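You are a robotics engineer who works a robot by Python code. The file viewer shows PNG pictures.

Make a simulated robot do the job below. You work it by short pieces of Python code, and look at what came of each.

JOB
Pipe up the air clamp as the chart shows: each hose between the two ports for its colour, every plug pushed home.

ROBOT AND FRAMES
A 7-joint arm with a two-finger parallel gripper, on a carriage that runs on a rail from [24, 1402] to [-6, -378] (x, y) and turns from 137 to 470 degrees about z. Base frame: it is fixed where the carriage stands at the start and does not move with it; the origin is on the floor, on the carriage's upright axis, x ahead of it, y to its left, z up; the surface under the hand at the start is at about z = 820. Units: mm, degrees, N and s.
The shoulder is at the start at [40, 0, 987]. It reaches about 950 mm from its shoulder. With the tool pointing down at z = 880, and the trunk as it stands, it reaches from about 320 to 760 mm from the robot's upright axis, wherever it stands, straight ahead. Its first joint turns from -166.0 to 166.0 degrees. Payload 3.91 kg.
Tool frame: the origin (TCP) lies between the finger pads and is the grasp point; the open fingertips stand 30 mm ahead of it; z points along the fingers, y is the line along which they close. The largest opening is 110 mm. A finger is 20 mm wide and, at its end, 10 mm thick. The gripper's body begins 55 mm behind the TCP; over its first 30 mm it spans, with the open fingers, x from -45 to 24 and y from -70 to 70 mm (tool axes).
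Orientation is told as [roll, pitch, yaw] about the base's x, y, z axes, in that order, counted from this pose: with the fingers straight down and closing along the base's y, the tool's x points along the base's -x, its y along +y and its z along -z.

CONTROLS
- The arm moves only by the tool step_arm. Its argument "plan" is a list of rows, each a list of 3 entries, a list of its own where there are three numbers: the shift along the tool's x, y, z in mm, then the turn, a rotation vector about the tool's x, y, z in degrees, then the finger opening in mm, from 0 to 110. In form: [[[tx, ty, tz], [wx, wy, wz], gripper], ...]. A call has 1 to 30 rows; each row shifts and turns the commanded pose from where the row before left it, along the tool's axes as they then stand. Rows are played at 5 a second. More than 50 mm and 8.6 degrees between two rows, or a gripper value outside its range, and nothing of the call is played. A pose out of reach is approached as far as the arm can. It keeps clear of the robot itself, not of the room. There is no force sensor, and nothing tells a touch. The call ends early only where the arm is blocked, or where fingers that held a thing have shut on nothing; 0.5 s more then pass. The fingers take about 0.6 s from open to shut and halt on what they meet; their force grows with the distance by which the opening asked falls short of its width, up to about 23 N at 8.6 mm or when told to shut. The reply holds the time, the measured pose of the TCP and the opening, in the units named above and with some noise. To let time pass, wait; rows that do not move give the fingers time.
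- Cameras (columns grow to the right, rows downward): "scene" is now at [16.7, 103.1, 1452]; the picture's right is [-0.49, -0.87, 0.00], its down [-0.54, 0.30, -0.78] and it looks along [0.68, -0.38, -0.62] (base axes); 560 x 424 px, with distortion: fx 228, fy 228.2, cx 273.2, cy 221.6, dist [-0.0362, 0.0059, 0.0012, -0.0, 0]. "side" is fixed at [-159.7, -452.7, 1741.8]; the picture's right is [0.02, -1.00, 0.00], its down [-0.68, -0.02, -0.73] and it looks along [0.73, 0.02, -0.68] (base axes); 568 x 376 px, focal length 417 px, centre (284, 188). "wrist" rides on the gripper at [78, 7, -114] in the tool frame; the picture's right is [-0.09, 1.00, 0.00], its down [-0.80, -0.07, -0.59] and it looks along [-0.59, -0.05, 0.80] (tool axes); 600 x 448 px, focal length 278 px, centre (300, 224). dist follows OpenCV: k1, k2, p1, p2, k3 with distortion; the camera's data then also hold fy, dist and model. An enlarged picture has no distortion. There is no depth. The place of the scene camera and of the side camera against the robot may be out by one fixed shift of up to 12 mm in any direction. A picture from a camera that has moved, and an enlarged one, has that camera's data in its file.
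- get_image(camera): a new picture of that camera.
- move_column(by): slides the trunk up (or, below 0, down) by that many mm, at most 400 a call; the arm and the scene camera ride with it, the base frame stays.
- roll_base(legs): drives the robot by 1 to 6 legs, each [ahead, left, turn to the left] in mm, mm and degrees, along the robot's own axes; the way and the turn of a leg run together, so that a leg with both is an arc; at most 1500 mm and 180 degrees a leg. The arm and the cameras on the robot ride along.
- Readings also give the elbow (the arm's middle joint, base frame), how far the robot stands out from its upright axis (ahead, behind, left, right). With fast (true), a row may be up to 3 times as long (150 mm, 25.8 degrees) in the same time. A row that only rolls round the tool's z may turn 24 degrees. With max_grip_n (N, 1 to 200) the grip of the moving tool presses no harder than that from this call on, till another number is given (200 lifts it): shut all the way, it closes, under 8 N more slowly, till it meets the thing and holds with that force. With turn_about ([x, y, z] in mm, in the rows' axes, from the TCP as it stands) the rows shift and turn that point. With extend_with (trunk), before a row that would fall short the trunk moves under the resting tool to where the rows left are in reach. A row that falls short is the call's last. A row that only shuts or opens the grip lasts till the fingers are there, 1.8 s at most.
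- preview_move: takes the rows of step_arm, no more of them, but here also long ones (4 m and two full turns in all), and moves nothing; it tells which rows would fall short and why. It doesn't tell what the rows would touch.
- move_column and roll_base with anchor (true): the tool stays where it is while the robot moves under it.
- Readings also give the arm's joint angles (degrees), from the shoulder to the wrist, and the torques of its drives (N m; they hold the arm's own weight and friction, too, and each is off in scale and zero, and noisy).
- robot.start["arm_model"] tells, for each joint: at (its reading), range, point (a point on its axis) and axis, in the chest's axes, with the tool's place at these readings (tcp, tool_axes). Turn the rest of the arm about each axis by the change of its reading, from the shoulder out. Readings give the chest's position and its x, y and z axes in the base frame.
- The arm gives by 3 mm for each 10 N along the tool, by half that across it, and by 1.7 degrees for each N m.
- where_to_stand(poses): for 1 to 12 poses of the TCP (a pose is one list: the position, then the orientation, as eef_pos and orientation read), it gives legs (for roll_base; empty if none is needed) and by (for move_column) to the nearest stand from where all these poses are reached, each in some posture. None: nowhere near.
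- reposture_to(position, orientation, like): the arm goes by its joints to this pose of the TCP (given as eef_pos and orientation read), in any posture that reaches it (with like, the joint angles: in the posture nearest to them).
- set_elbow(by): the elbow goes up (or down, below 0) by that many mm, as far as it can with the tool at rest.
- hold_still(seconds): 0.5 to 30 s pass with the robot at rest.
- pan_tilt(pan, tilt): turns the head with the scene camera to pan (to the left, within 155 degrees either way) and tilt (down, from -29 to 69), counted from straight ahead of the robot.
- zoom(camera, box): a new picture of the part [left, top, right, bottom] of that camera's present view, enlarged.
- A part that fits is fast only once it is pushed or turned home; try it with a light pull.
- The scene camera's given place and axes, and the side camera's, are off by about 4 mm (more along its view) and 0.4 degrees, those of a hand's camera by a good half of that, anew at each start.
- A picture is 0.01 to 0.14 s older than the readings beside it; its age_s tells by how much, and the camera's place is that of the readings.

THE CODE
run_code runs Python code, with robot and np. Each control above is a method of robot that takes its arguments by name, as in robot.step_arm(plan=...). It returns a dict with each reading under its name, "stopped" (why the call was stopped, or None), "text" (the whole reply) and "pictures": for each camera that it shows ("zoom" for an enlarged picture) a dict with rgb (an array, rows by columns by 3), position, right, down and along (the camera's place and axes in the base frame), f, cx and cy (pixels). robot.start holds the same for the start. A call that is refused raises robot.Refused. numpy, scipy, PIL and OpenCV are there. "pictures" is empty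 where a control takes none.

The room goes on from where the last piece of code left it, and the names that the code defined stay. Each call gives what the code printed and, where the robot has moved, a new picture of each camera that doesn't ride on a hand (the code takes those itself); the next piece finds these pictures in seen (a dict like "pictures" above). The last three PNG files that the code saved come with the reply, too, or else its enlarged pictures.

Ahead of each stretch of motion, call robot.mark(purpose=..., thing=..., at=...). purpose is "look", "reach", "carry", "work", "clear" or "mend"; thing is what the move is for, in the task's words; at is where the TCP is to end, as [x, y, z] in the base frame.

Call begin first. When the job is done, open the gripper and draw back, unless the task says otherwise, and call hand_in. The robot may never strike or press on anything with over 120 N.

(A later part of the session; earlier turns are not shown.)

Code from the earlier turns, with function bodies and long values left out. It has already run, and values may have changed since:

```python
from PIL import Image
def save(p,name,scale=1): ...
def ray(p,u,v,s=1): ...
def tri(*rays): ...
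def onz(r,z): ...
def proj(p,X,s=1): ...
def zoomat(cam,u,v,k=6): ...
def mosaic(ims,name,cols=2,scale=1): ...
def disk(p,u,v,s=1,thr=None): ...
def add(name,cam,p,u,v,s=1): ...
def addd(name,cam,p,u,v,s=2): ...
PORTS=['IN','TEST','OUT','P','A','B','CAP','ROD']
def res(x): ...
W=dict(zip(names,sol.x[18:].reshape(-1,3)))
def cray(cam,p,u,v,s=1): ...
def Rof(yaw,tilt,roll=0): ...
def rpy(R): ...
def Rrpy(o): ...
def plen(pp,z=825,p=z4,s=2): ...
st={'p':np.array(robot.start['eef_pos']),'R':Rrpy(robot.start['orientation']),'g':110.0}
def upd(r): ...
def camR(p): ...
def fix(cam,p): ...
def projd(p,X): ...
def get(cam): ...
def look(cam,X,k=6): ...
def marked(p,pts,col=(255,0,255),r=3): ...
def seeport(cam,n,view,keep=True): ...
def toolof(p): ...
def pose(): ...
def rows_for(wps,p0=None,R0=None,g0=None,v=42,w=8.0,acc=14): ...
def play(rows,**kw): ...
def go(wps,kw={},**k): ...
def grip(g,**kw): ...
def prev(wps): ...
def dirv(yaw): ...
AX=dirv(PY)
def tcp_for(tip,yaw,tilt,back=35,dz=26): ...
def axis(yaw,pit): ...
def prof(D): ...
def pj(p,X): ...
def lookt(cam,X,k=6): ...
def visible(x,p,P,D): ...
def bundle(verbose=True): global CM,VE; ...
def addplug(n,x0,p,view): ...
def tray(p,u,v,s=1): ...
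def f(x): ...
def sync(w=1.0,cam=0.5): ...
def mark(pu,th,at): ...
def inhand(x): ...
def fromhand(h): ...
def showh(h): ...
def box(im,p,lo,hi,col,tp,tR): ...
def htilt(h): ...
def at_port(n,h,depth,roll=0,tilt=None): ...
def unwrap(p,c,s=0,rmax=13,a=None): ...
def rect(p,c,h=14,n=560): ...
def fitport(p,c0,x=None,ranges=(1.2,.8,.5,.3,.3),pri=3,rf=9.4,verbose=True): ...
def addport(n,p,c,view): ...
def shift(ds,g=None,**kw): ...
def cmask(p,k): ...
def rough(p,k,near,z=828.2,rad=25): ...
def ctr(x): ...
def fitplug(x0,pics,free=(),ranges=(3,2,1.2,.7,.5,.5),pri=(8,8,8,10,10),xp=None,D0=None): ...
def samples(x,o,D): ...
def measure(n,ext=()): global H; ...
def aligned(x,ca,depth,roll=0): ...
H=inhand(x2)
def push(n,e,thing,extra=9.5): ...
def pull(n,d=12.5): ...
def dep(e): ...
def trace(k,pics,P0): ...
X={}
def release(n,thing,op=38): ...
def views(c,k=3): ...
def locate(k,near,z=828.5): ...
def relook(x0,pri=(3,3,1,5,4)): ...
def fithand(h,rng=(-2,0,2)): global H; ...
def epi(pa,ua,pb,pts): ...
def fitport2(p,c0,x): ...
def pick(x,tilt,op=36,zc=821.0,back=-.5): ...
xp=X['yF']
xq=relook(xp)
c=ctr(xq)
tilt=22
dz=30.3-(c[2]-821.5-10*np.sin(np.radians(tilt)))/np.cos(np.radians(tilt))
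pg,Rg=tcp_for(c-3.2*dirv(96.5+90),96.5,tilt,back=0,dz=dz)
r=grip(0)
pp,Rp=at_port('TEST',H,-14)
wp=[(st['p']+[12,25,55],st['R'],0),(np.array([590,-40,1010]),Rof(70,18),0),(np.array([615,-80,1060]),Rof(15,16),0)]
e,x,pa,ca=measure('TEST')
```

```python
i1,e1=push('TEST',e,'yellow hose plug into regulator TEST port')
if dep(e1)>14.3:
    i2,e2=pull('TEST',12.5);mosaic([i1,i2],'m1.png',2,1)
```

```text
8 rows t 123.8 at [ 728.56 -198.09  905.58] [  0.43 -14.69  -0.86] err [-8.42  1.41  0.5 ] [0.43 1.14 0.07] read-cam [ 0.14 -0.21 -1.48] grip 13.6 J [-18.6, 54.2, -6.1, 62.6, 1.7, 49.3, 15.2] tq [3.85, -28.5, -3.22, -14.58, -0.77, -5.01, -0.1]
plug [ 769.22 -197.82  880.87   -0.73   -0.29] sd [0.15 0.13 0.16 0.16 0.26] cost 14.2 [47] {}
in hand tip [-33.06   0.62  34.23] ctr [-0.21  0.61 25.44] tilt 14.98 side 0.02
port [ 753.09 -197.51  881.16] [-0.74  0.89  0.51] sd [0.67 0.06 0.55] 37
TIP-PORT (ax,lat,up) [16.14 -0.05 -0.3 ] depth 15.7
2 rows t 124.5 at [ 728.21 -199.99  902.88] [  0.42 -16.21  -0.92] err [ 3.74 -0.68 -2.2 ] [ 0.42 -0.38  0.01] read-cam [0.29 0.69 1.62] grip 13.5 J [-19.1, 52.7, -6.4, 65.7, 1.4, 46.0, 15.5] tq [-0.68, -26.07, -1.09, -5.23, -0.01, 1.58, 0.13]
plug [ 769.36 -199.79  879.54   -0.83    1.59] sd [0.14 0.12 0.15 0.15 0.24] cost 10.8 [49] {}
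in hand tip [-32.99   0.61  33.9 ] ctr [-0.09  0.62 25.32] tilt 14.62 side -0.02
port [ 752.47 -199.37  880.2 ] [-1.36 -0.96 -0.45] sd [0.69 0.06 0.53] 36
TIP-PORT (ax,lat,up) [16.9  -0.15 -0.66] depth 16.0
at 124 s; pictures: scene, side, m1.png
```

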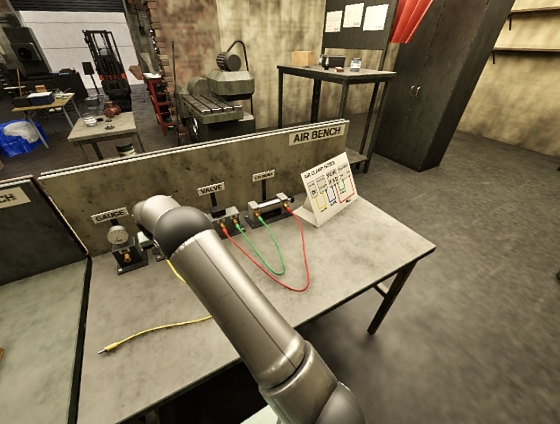

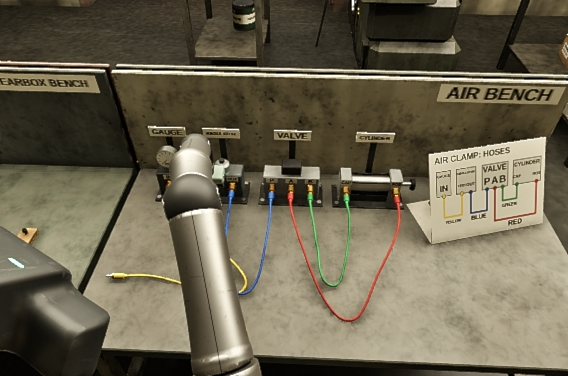

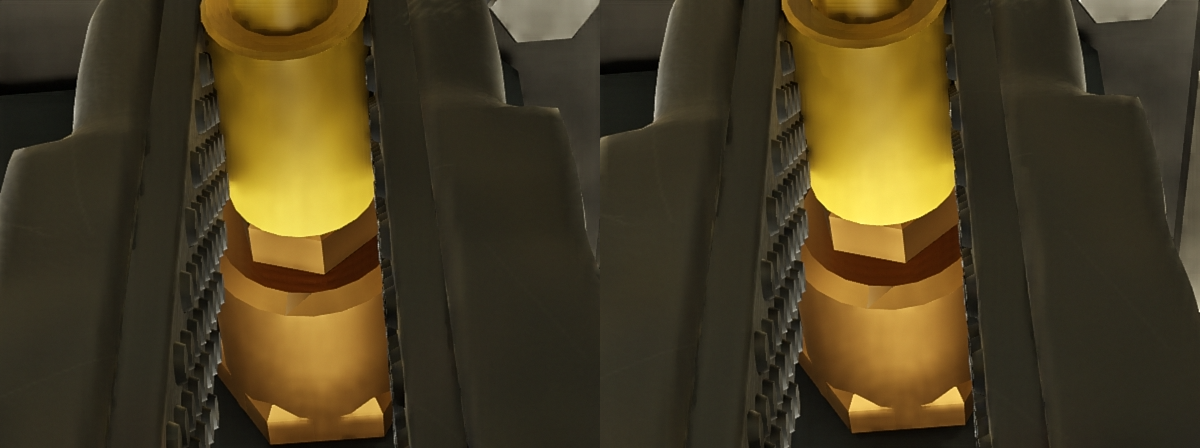

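```python
rel=release('TEST','yellow hose plug in regulator TEST port',36)
xp=locate('y',onz(ray(get('side'),119,275),828))
assert 70<xp[3]<115 and abs(ctr(xp)[2]-829)<3
pg,Rg=tcp_for(ctr(xp),xp[3],18,back=0,dz=26)
mark('reach','second yellow hose plug',pg)
wp=[(st['p']-55*st['R'][:,2]-12*AX,st['R'],36),(np.array([560,-70,950]),Rof(65,17),36),(pg-42*Rg[:,2],Rg,36)]
prev(wp);go(wp)
xq=relook(xp)
```

```text
1 rows t 125.3 at [ 724.05 -198.81  903.64] [  0.3  -15.76  -1.24] err [-0.42  0.5  -1.44] [ 0.3   0.08 -0.31] read-cam [ 1.35 -0.39 -0.44] grip 35.3 J [-19.3, 52.6, -6.6, 65.9, 1.4, 46.4, 15.9] tq [-0.04, -25.76, -1.02, -8.53, -0.02, -0.14, 0.06]
plug [ 768.09 -198.4   879.83   -1.02    0.65] sd [0.15 0.06 0.13 0.08 0.17] cost 6.7 [80] {}
port [ 753.52 -198.16  879.08] [ 0.93 -0.01 -0.75] sd [0.29 0.02 0.22] 74
released: tip-port [14.57 -0.    0.75] depth 15.621554060973718
plug [472.74  37.34 829.64  91.11  -0.27] sd [0.82 0.38 1.17 0.89 1.24] cost 24.4 [75, 78] {}
ctr [473.4    3.34 829.81]
every row is in reach
16 rows t 128.8 at [474.11 -17.58 895.15] [  0.28 -18.    91.28] err [0.31 0.09 0.67] [0.28 0.   0.17] read-cam [ 1.09 -1.62 -0.95] grip 35.3 J [-13.3, 39.1, 27.8, 100.0, -3.3, 34.6, -54.8] tq [0.45, -21.25, 3.14, -6.6, 0.29, -0.19, 0.04]
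plug [470.51  36.82 832.57  95.26   4.67] sd [0.07 0.17 0.18 0.1  0.25] cost 13.5 [77] {}
plug [470.48  36.88 832.7   95.31   4.99] sd [0.04 0.18 0.16 0.07 0.15] cost 10.1 [95] {}
ctr [473.62   3.16 829.74]
at 129 s; pictures: scene, side, m2.png, m1.png
```

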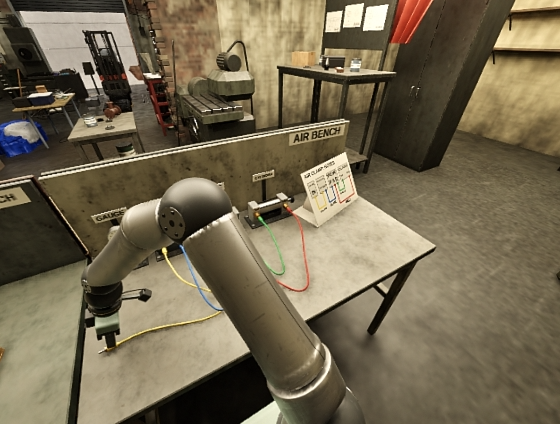

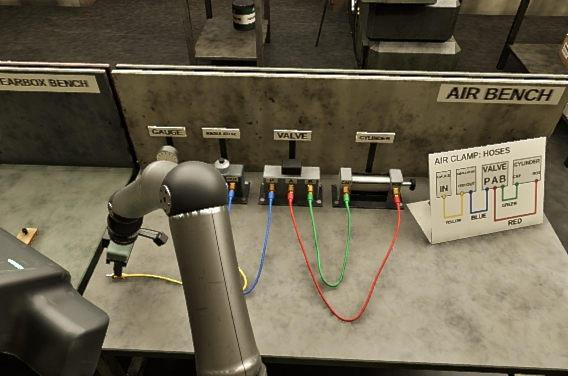

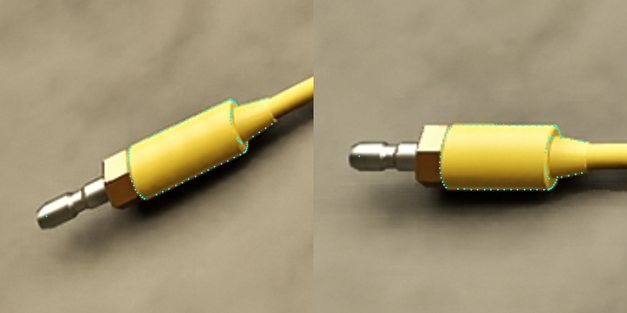

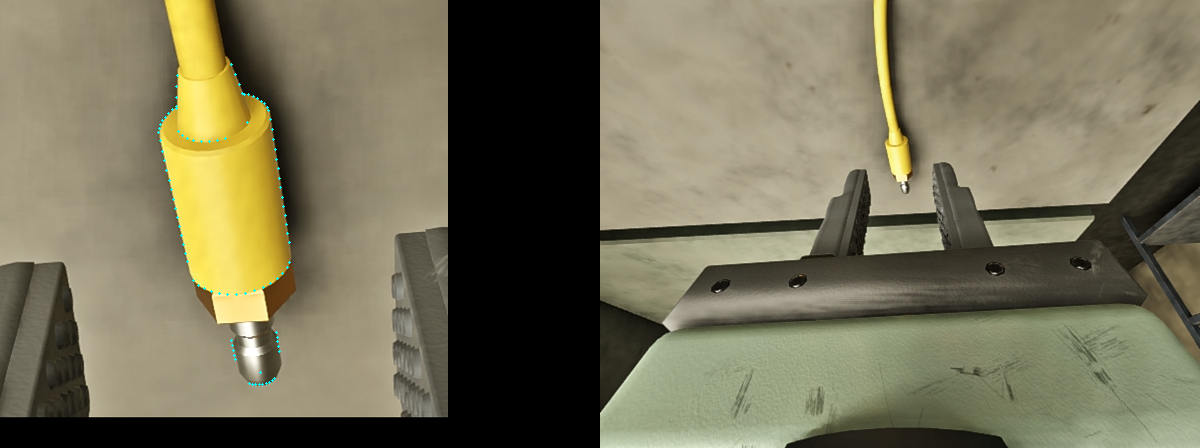

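```python
pick(xq,21,op=36,zc=821.7)
pp,Rp=at_port('IN',H,-14)
mark('carry','yellow hose plug to gauge IN port',pp)
wp=[(st['p']+[15,3,55],Rof(88,20),0),(np.array([580,-20,945]),Rof(35,17),0),(pp+[-35,8,12],Rof(3,htilt(H)),0),(pp,Rp,0)]
prev(wp+[(pp+42*AX,Rp,0)]);go(wp,v=38)
fithand(H,(-1,0,1));e,x,pa,ca=measure('IN')
```

```text
4 rows t 130.0 at [473.77  -4.21 852.97] [ -0.26 -21.01  95.22] err [-0.66  1.24 -0.6 ] [-0.26 -0.01 -0.09] read-cam [ 0.13 -2.59 -0.17] grip 35.3 J [-12.1, 45.1, 29.9, 99.6, -4.2, 29.4, -59.7] tq [0.31, -21.75, 4.0, -5.5, 0.17, -0.27, -0.07]
1 rows t 130.6 at [473.28  -4.74 854.29] [ -0.34 -21.07  95.39] err [-1.14  0.72  0.72] [-0.34 -0.07  0.08] read-cam [ 0.82 -0.96  0.91] grip 13.7 J [-12.1, 45.0, 29.9, 99.6, -4.2, 29.4, -59.7] tq [0.27, -21.02, 3.52, -6.08, 0.12, -0.12, 0.02]
plug [468.85  36.45 832.45  95.49   5.29] sd [0.05 0.19 0.12 0.07 0.13] cost 8.1 [64] {}

in hand tip [-30.8    0.75  35.27] ctr [ 1.92  0.64 26.02] tilt 15.77 side 0.19
every row is in reach
16 rows t 134.5 at [702.66 -69.13 908.55] [ -0.17 -16.05  -1.35] err [0.05 1.18 2.32] [-0.17 -0.28 -0.42] read-cam [0.54 0.73 0.05] grip 13.6 J [-32.0, 57.4, -10.9, 56.2, 2.0, 52.8, 27.1] tq [-0.31, -27.37, -1.99, -8.86, -0.02, -0.16, 0.04]
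plug [742.51 -69.45 882.72  -1.16   0.54] sd [0.19 0.04 0.15 0.06 0.16] cost 14.8 [68] {}

in hand tip [-31.15   0.72  35.84] ctr [ 1.61  0.58 26.74] tilt 15.52 side 0.24
plug [742.7  -69.46 882.56  -1.13   0.61] sd [0.19 0.04 0.14 0.06 0.15] cost 11.3 [69] {}
in hand tip [-31.29   0.72  36.05] ctr [ 1.49  0.57 26.99] tilt 15.45 side 0.26
port [755.77 -70.24 880.51] [-0.08  0.18 -0.16] sd [0.48 0.06 0.32] 55
TIP-PORT (ax,lat,up) [-13.08   0.58   2.06] depth -10.1
at 134 s; pictures: scene, side, m0.png, m1.png
```

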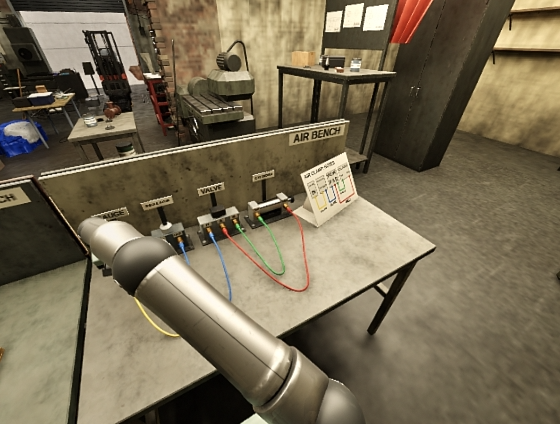

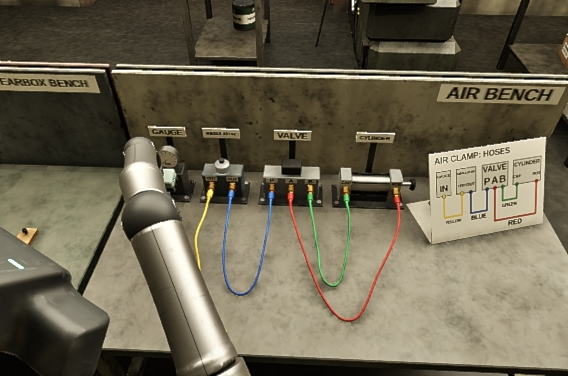

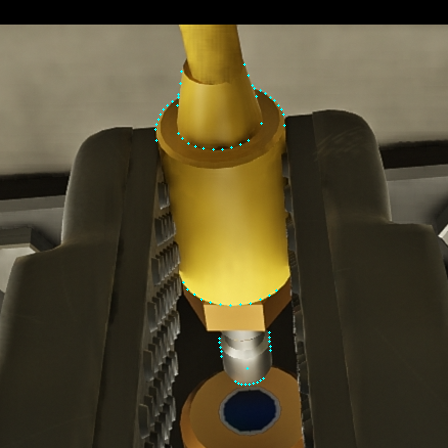

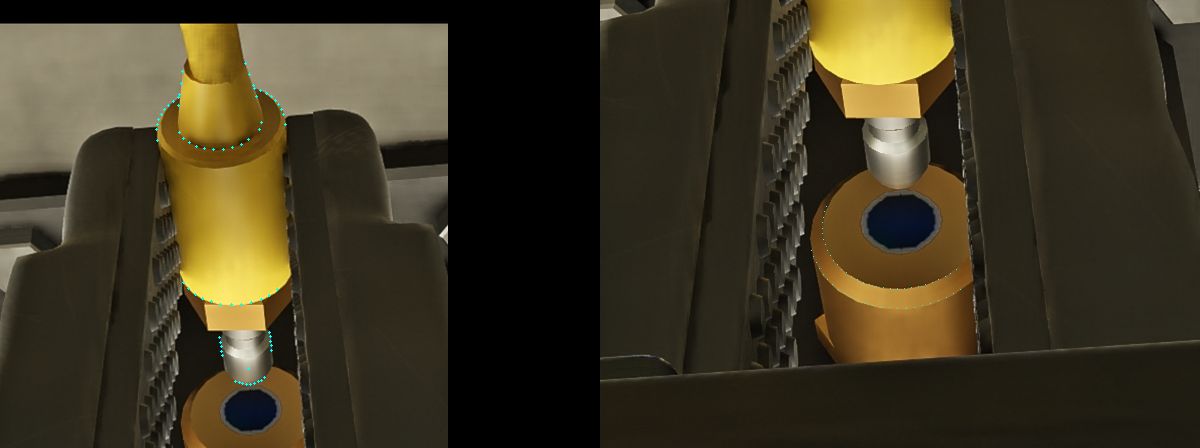

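```python
i1,e1=push('IN',e,'yellow hose plug into gauge IN port')
if dep(e1)>14.3:
    i2,e2=pull('IN',12.5);mosaic([i1,i2],'m1.png',2,1)
```

```text
8 rows t 136.3 at [731.89 -70.68 905.2 ] [  0.01 -14.62  -1.04] err [-9.29  0.84  1.03] [ 0.01  1.16 -0.11] read-cam [ 1.51 -0.02  0.2 ] grip 13.8 J [-28.8, 65.1, -9.8, 40.9, 2.8, 61.2, 25.3] tq [6.54, -30.19, -4.71, -12.64, -1.69, -4.31, 0.01]
plug [770.85 -70.76 878.64  -0.97  -0.47] sd [0.14 0.12 0.15 0.15 0.2 ] cost 9.3 [50] {}
in hand tip [-31.     0.63  35.53] ctr [ 1.83  0.59 26.68] tilt 15.08 side 0.07
port [753.99 -70.38 879.76] [-1.85  0.04 -0.9 ] sd [0.67 0.07 0.57] 35
TIP-PORT (ax,lat,up) [16.87 -0.1  -1.12] depth 15.3
2 rows t 136.9 at [731.73 -69.11 905.51] [  0.27 -16.43  -0.99] err [3.05 2.21 1.33] [ 0.27 -0.66 -0.06] read-cam [-0.33 -3.29 -0.41] grip 13.8 J [-29.5, 62.7, -10.1, 45.8, 2.4, 56.9, 25.6] tq [-0.18, -27.56, -1.73, -5.7, -0.24, 1.88, 0.12]
plug [771.39 -68.92 880.44  -0.8    1.57] sd [0.14 0.12 0.15 0.16 0.21] cost 7.3 [49] {}
in hand tip [-30.94   0.7   35.26] ctr [ 1.93  0.63 26.54] tilt 14.87 side 0.12
port [755.08 -68.57 880.78] [-0.76  1.85  0.12] sd [0.69 0.06 0.54] 36
TIP-PORT (ax,lat,up) [16.31 -0.08 -0.33] depth 15.8
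at 137 s; pictures: scene, side, m1.png
```

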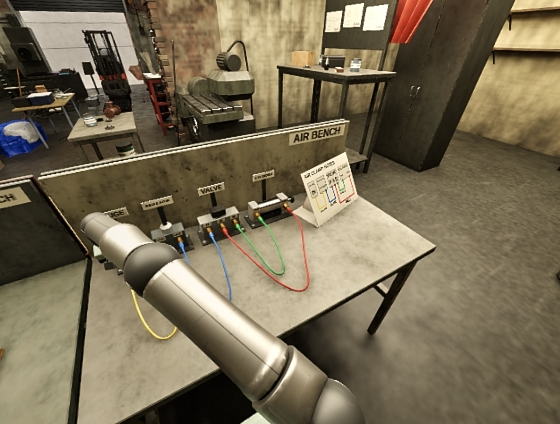

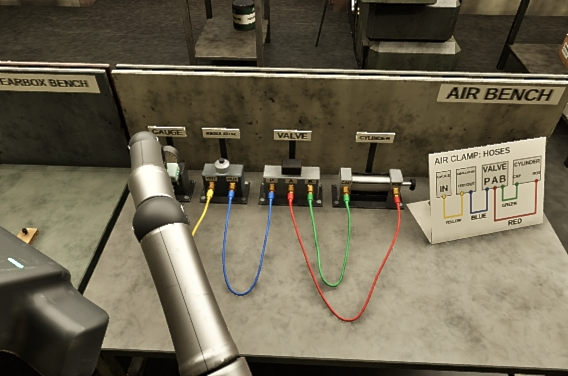

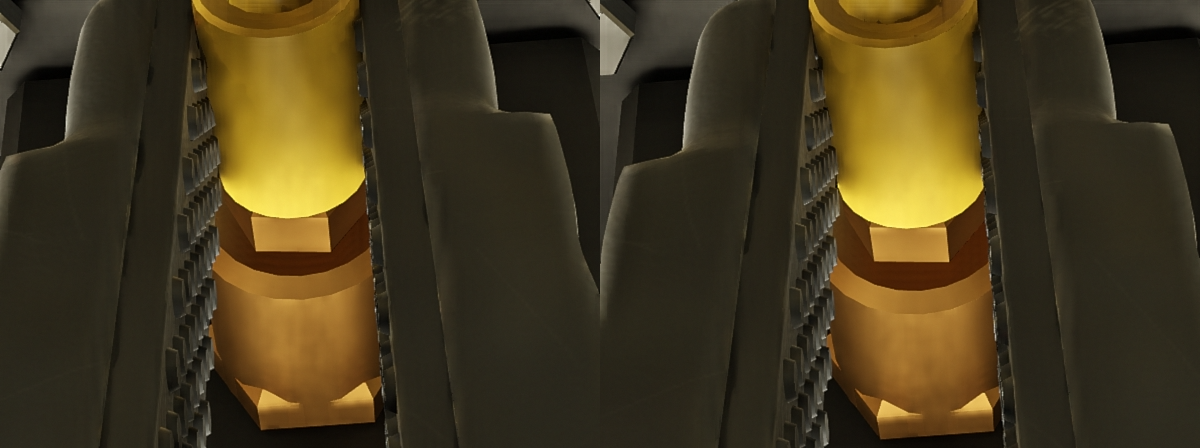

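```python
rel=release('IN','yellow hose plug in gauge IN port',40)
end=np.array([640,-90,1090]);mark('clear','yellow hose plug in gauge IN port',end)
wp=[(st['p']-60*st['R'][:,2]-10*AX,st['R'],60),(end,Rof(0,8),110)]
prev(wp);go(wp)
def crop(p,X,h):
    u,v=proj(p,X);return Image.fromarray(p['rgb']).crop((int(u-h),int(v-h),int(u+h),int(v+h))).resize((300,300),Image.LANCZOS)
ims=[]
for cm,h in(('side',75),('scene',75)):
    ims+=[crop(look(cm,W[n]-8*AX),W[n]-8*AX,h) for n in PORTS]
mosaic(ims,'m1.png',4,1)
mosaic([get('wrist')]+[look('wrist',W[n]-8*AX) for n in('IN','TEST','OUT','A','B')],'m2.png',3,.8)
```

```text
1 rows t 137.4 at [728.29 -71.27 905.21] [ -0.08 -16.2   -1.35] err [-0.39  0.04  1.04] [-0.08 -0.42 -0.42] read-cam [ 1.01 -0.03 -0.31] grip 39.7 J [-29.8, 62.4, -10.5, 46.5, 2.3, 57.0, 26.1] tq [-0.31, -27.91, -1.53, -8.74, -0.12, -0.16, 0.07]
plug [770.64 -69.8  880.1   -0.91   1.06] sd [0.15 0.06 0.13 0.08 0.19] cost 8.4 [80] {}
port [755.54 -69.48 879.66] [ 0.4   0.07 -0.45] sd [0.37 0.03 0.28] 72
released: tip-port [15.1  -0.07  0.45] depth 15.730252482902415
every row is in reach
8 rows t 139.4 at [ 638.53  -90.7  1092.  ] [-0.01 -8.11  0.38] err [-1.47 -0.7   2.  ] [-0.01 -0.11  0.38] read-cam [ 0.57 -1.7  -0.2 ] grip 107.5 J [-30.7, 41.9, -8.9, 54.7, 2.8, 76.5, 23.3] tq [0.13, -23.88, -1.19, -8.79, -0.11, 0.0, 0.09]
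at 139 s; pictures: scene, side, m1.png, m2.png
```

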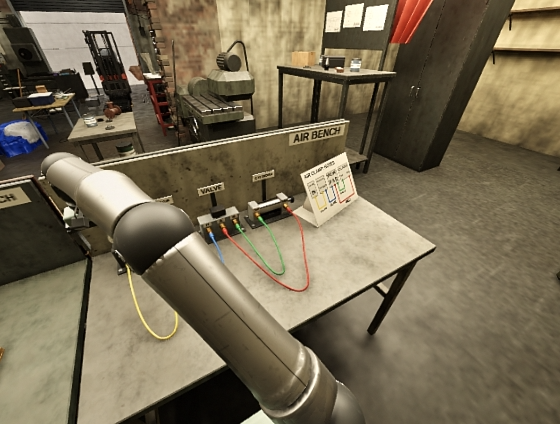

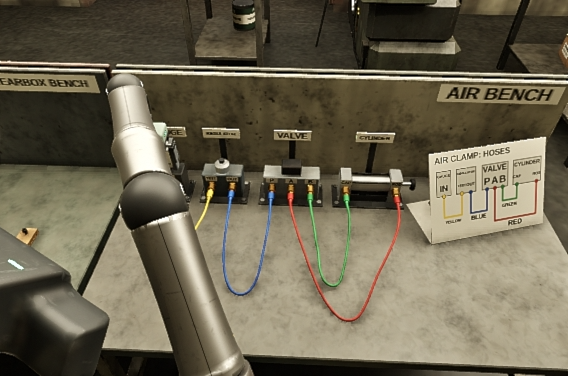

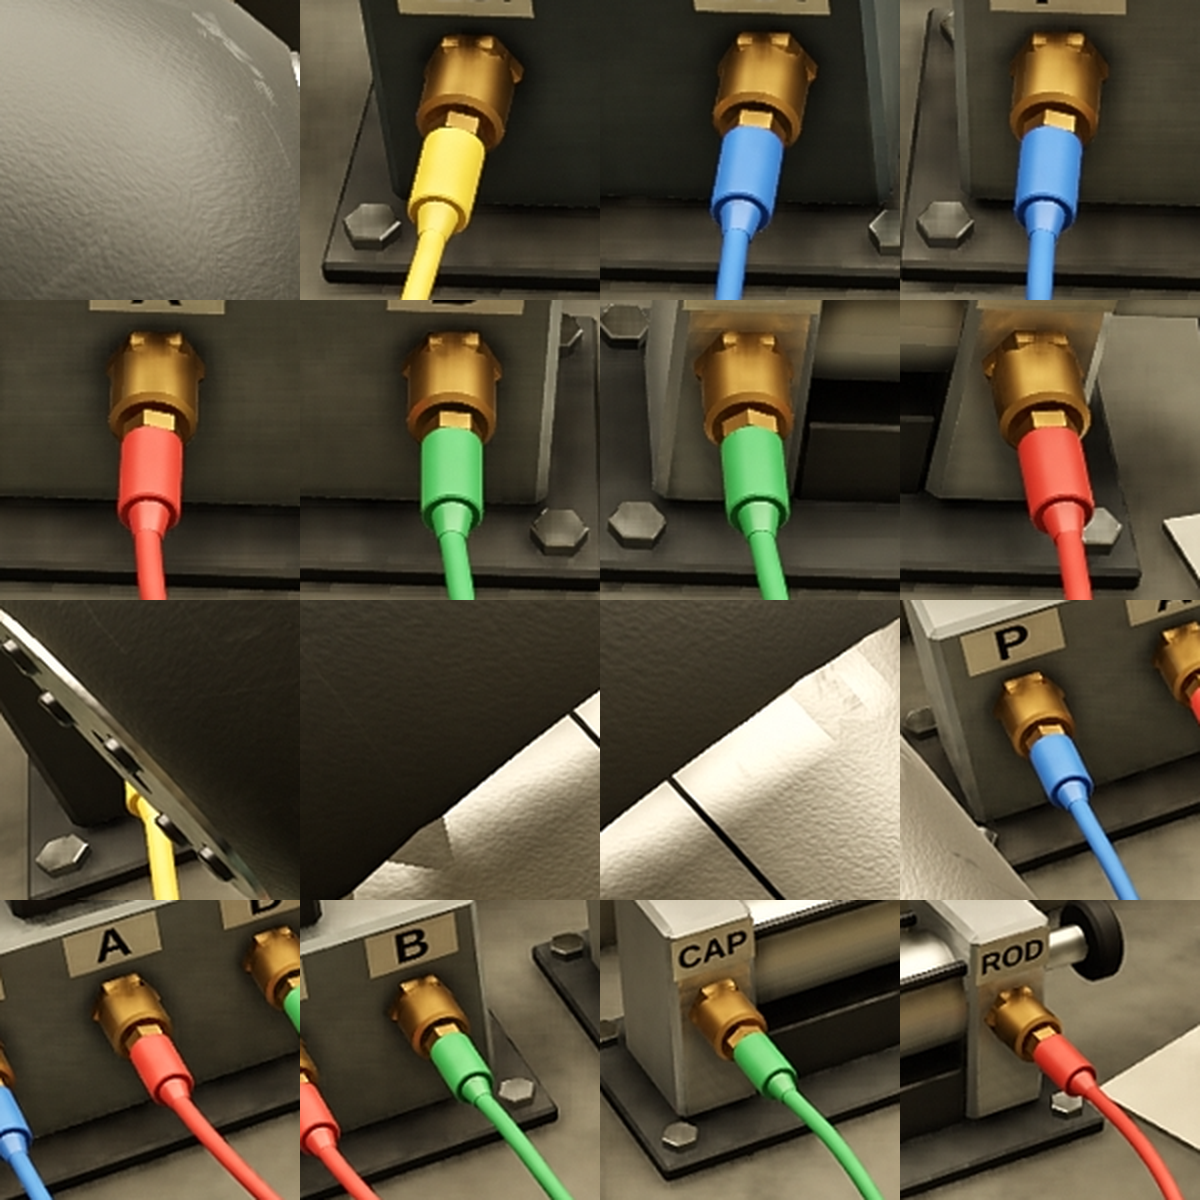

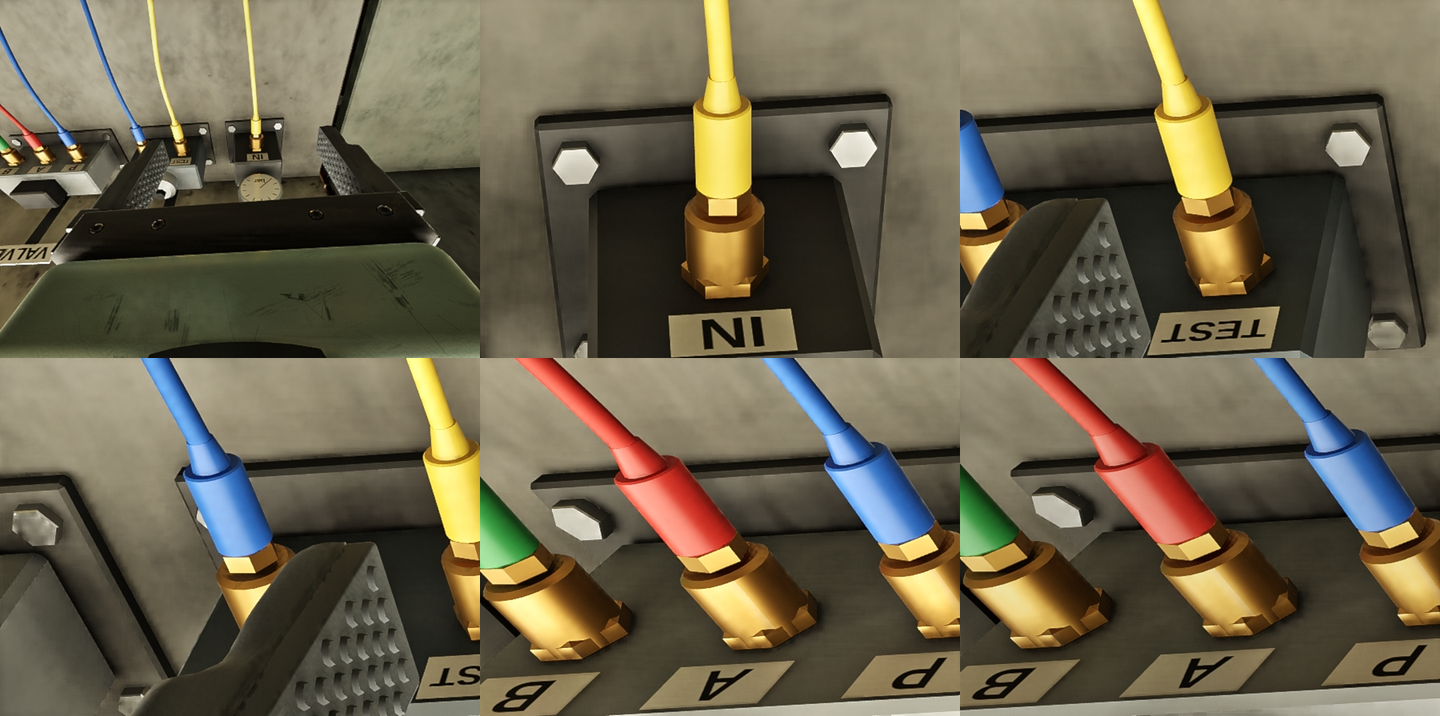

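Request:
hand_in()

```text
Handed in.
```

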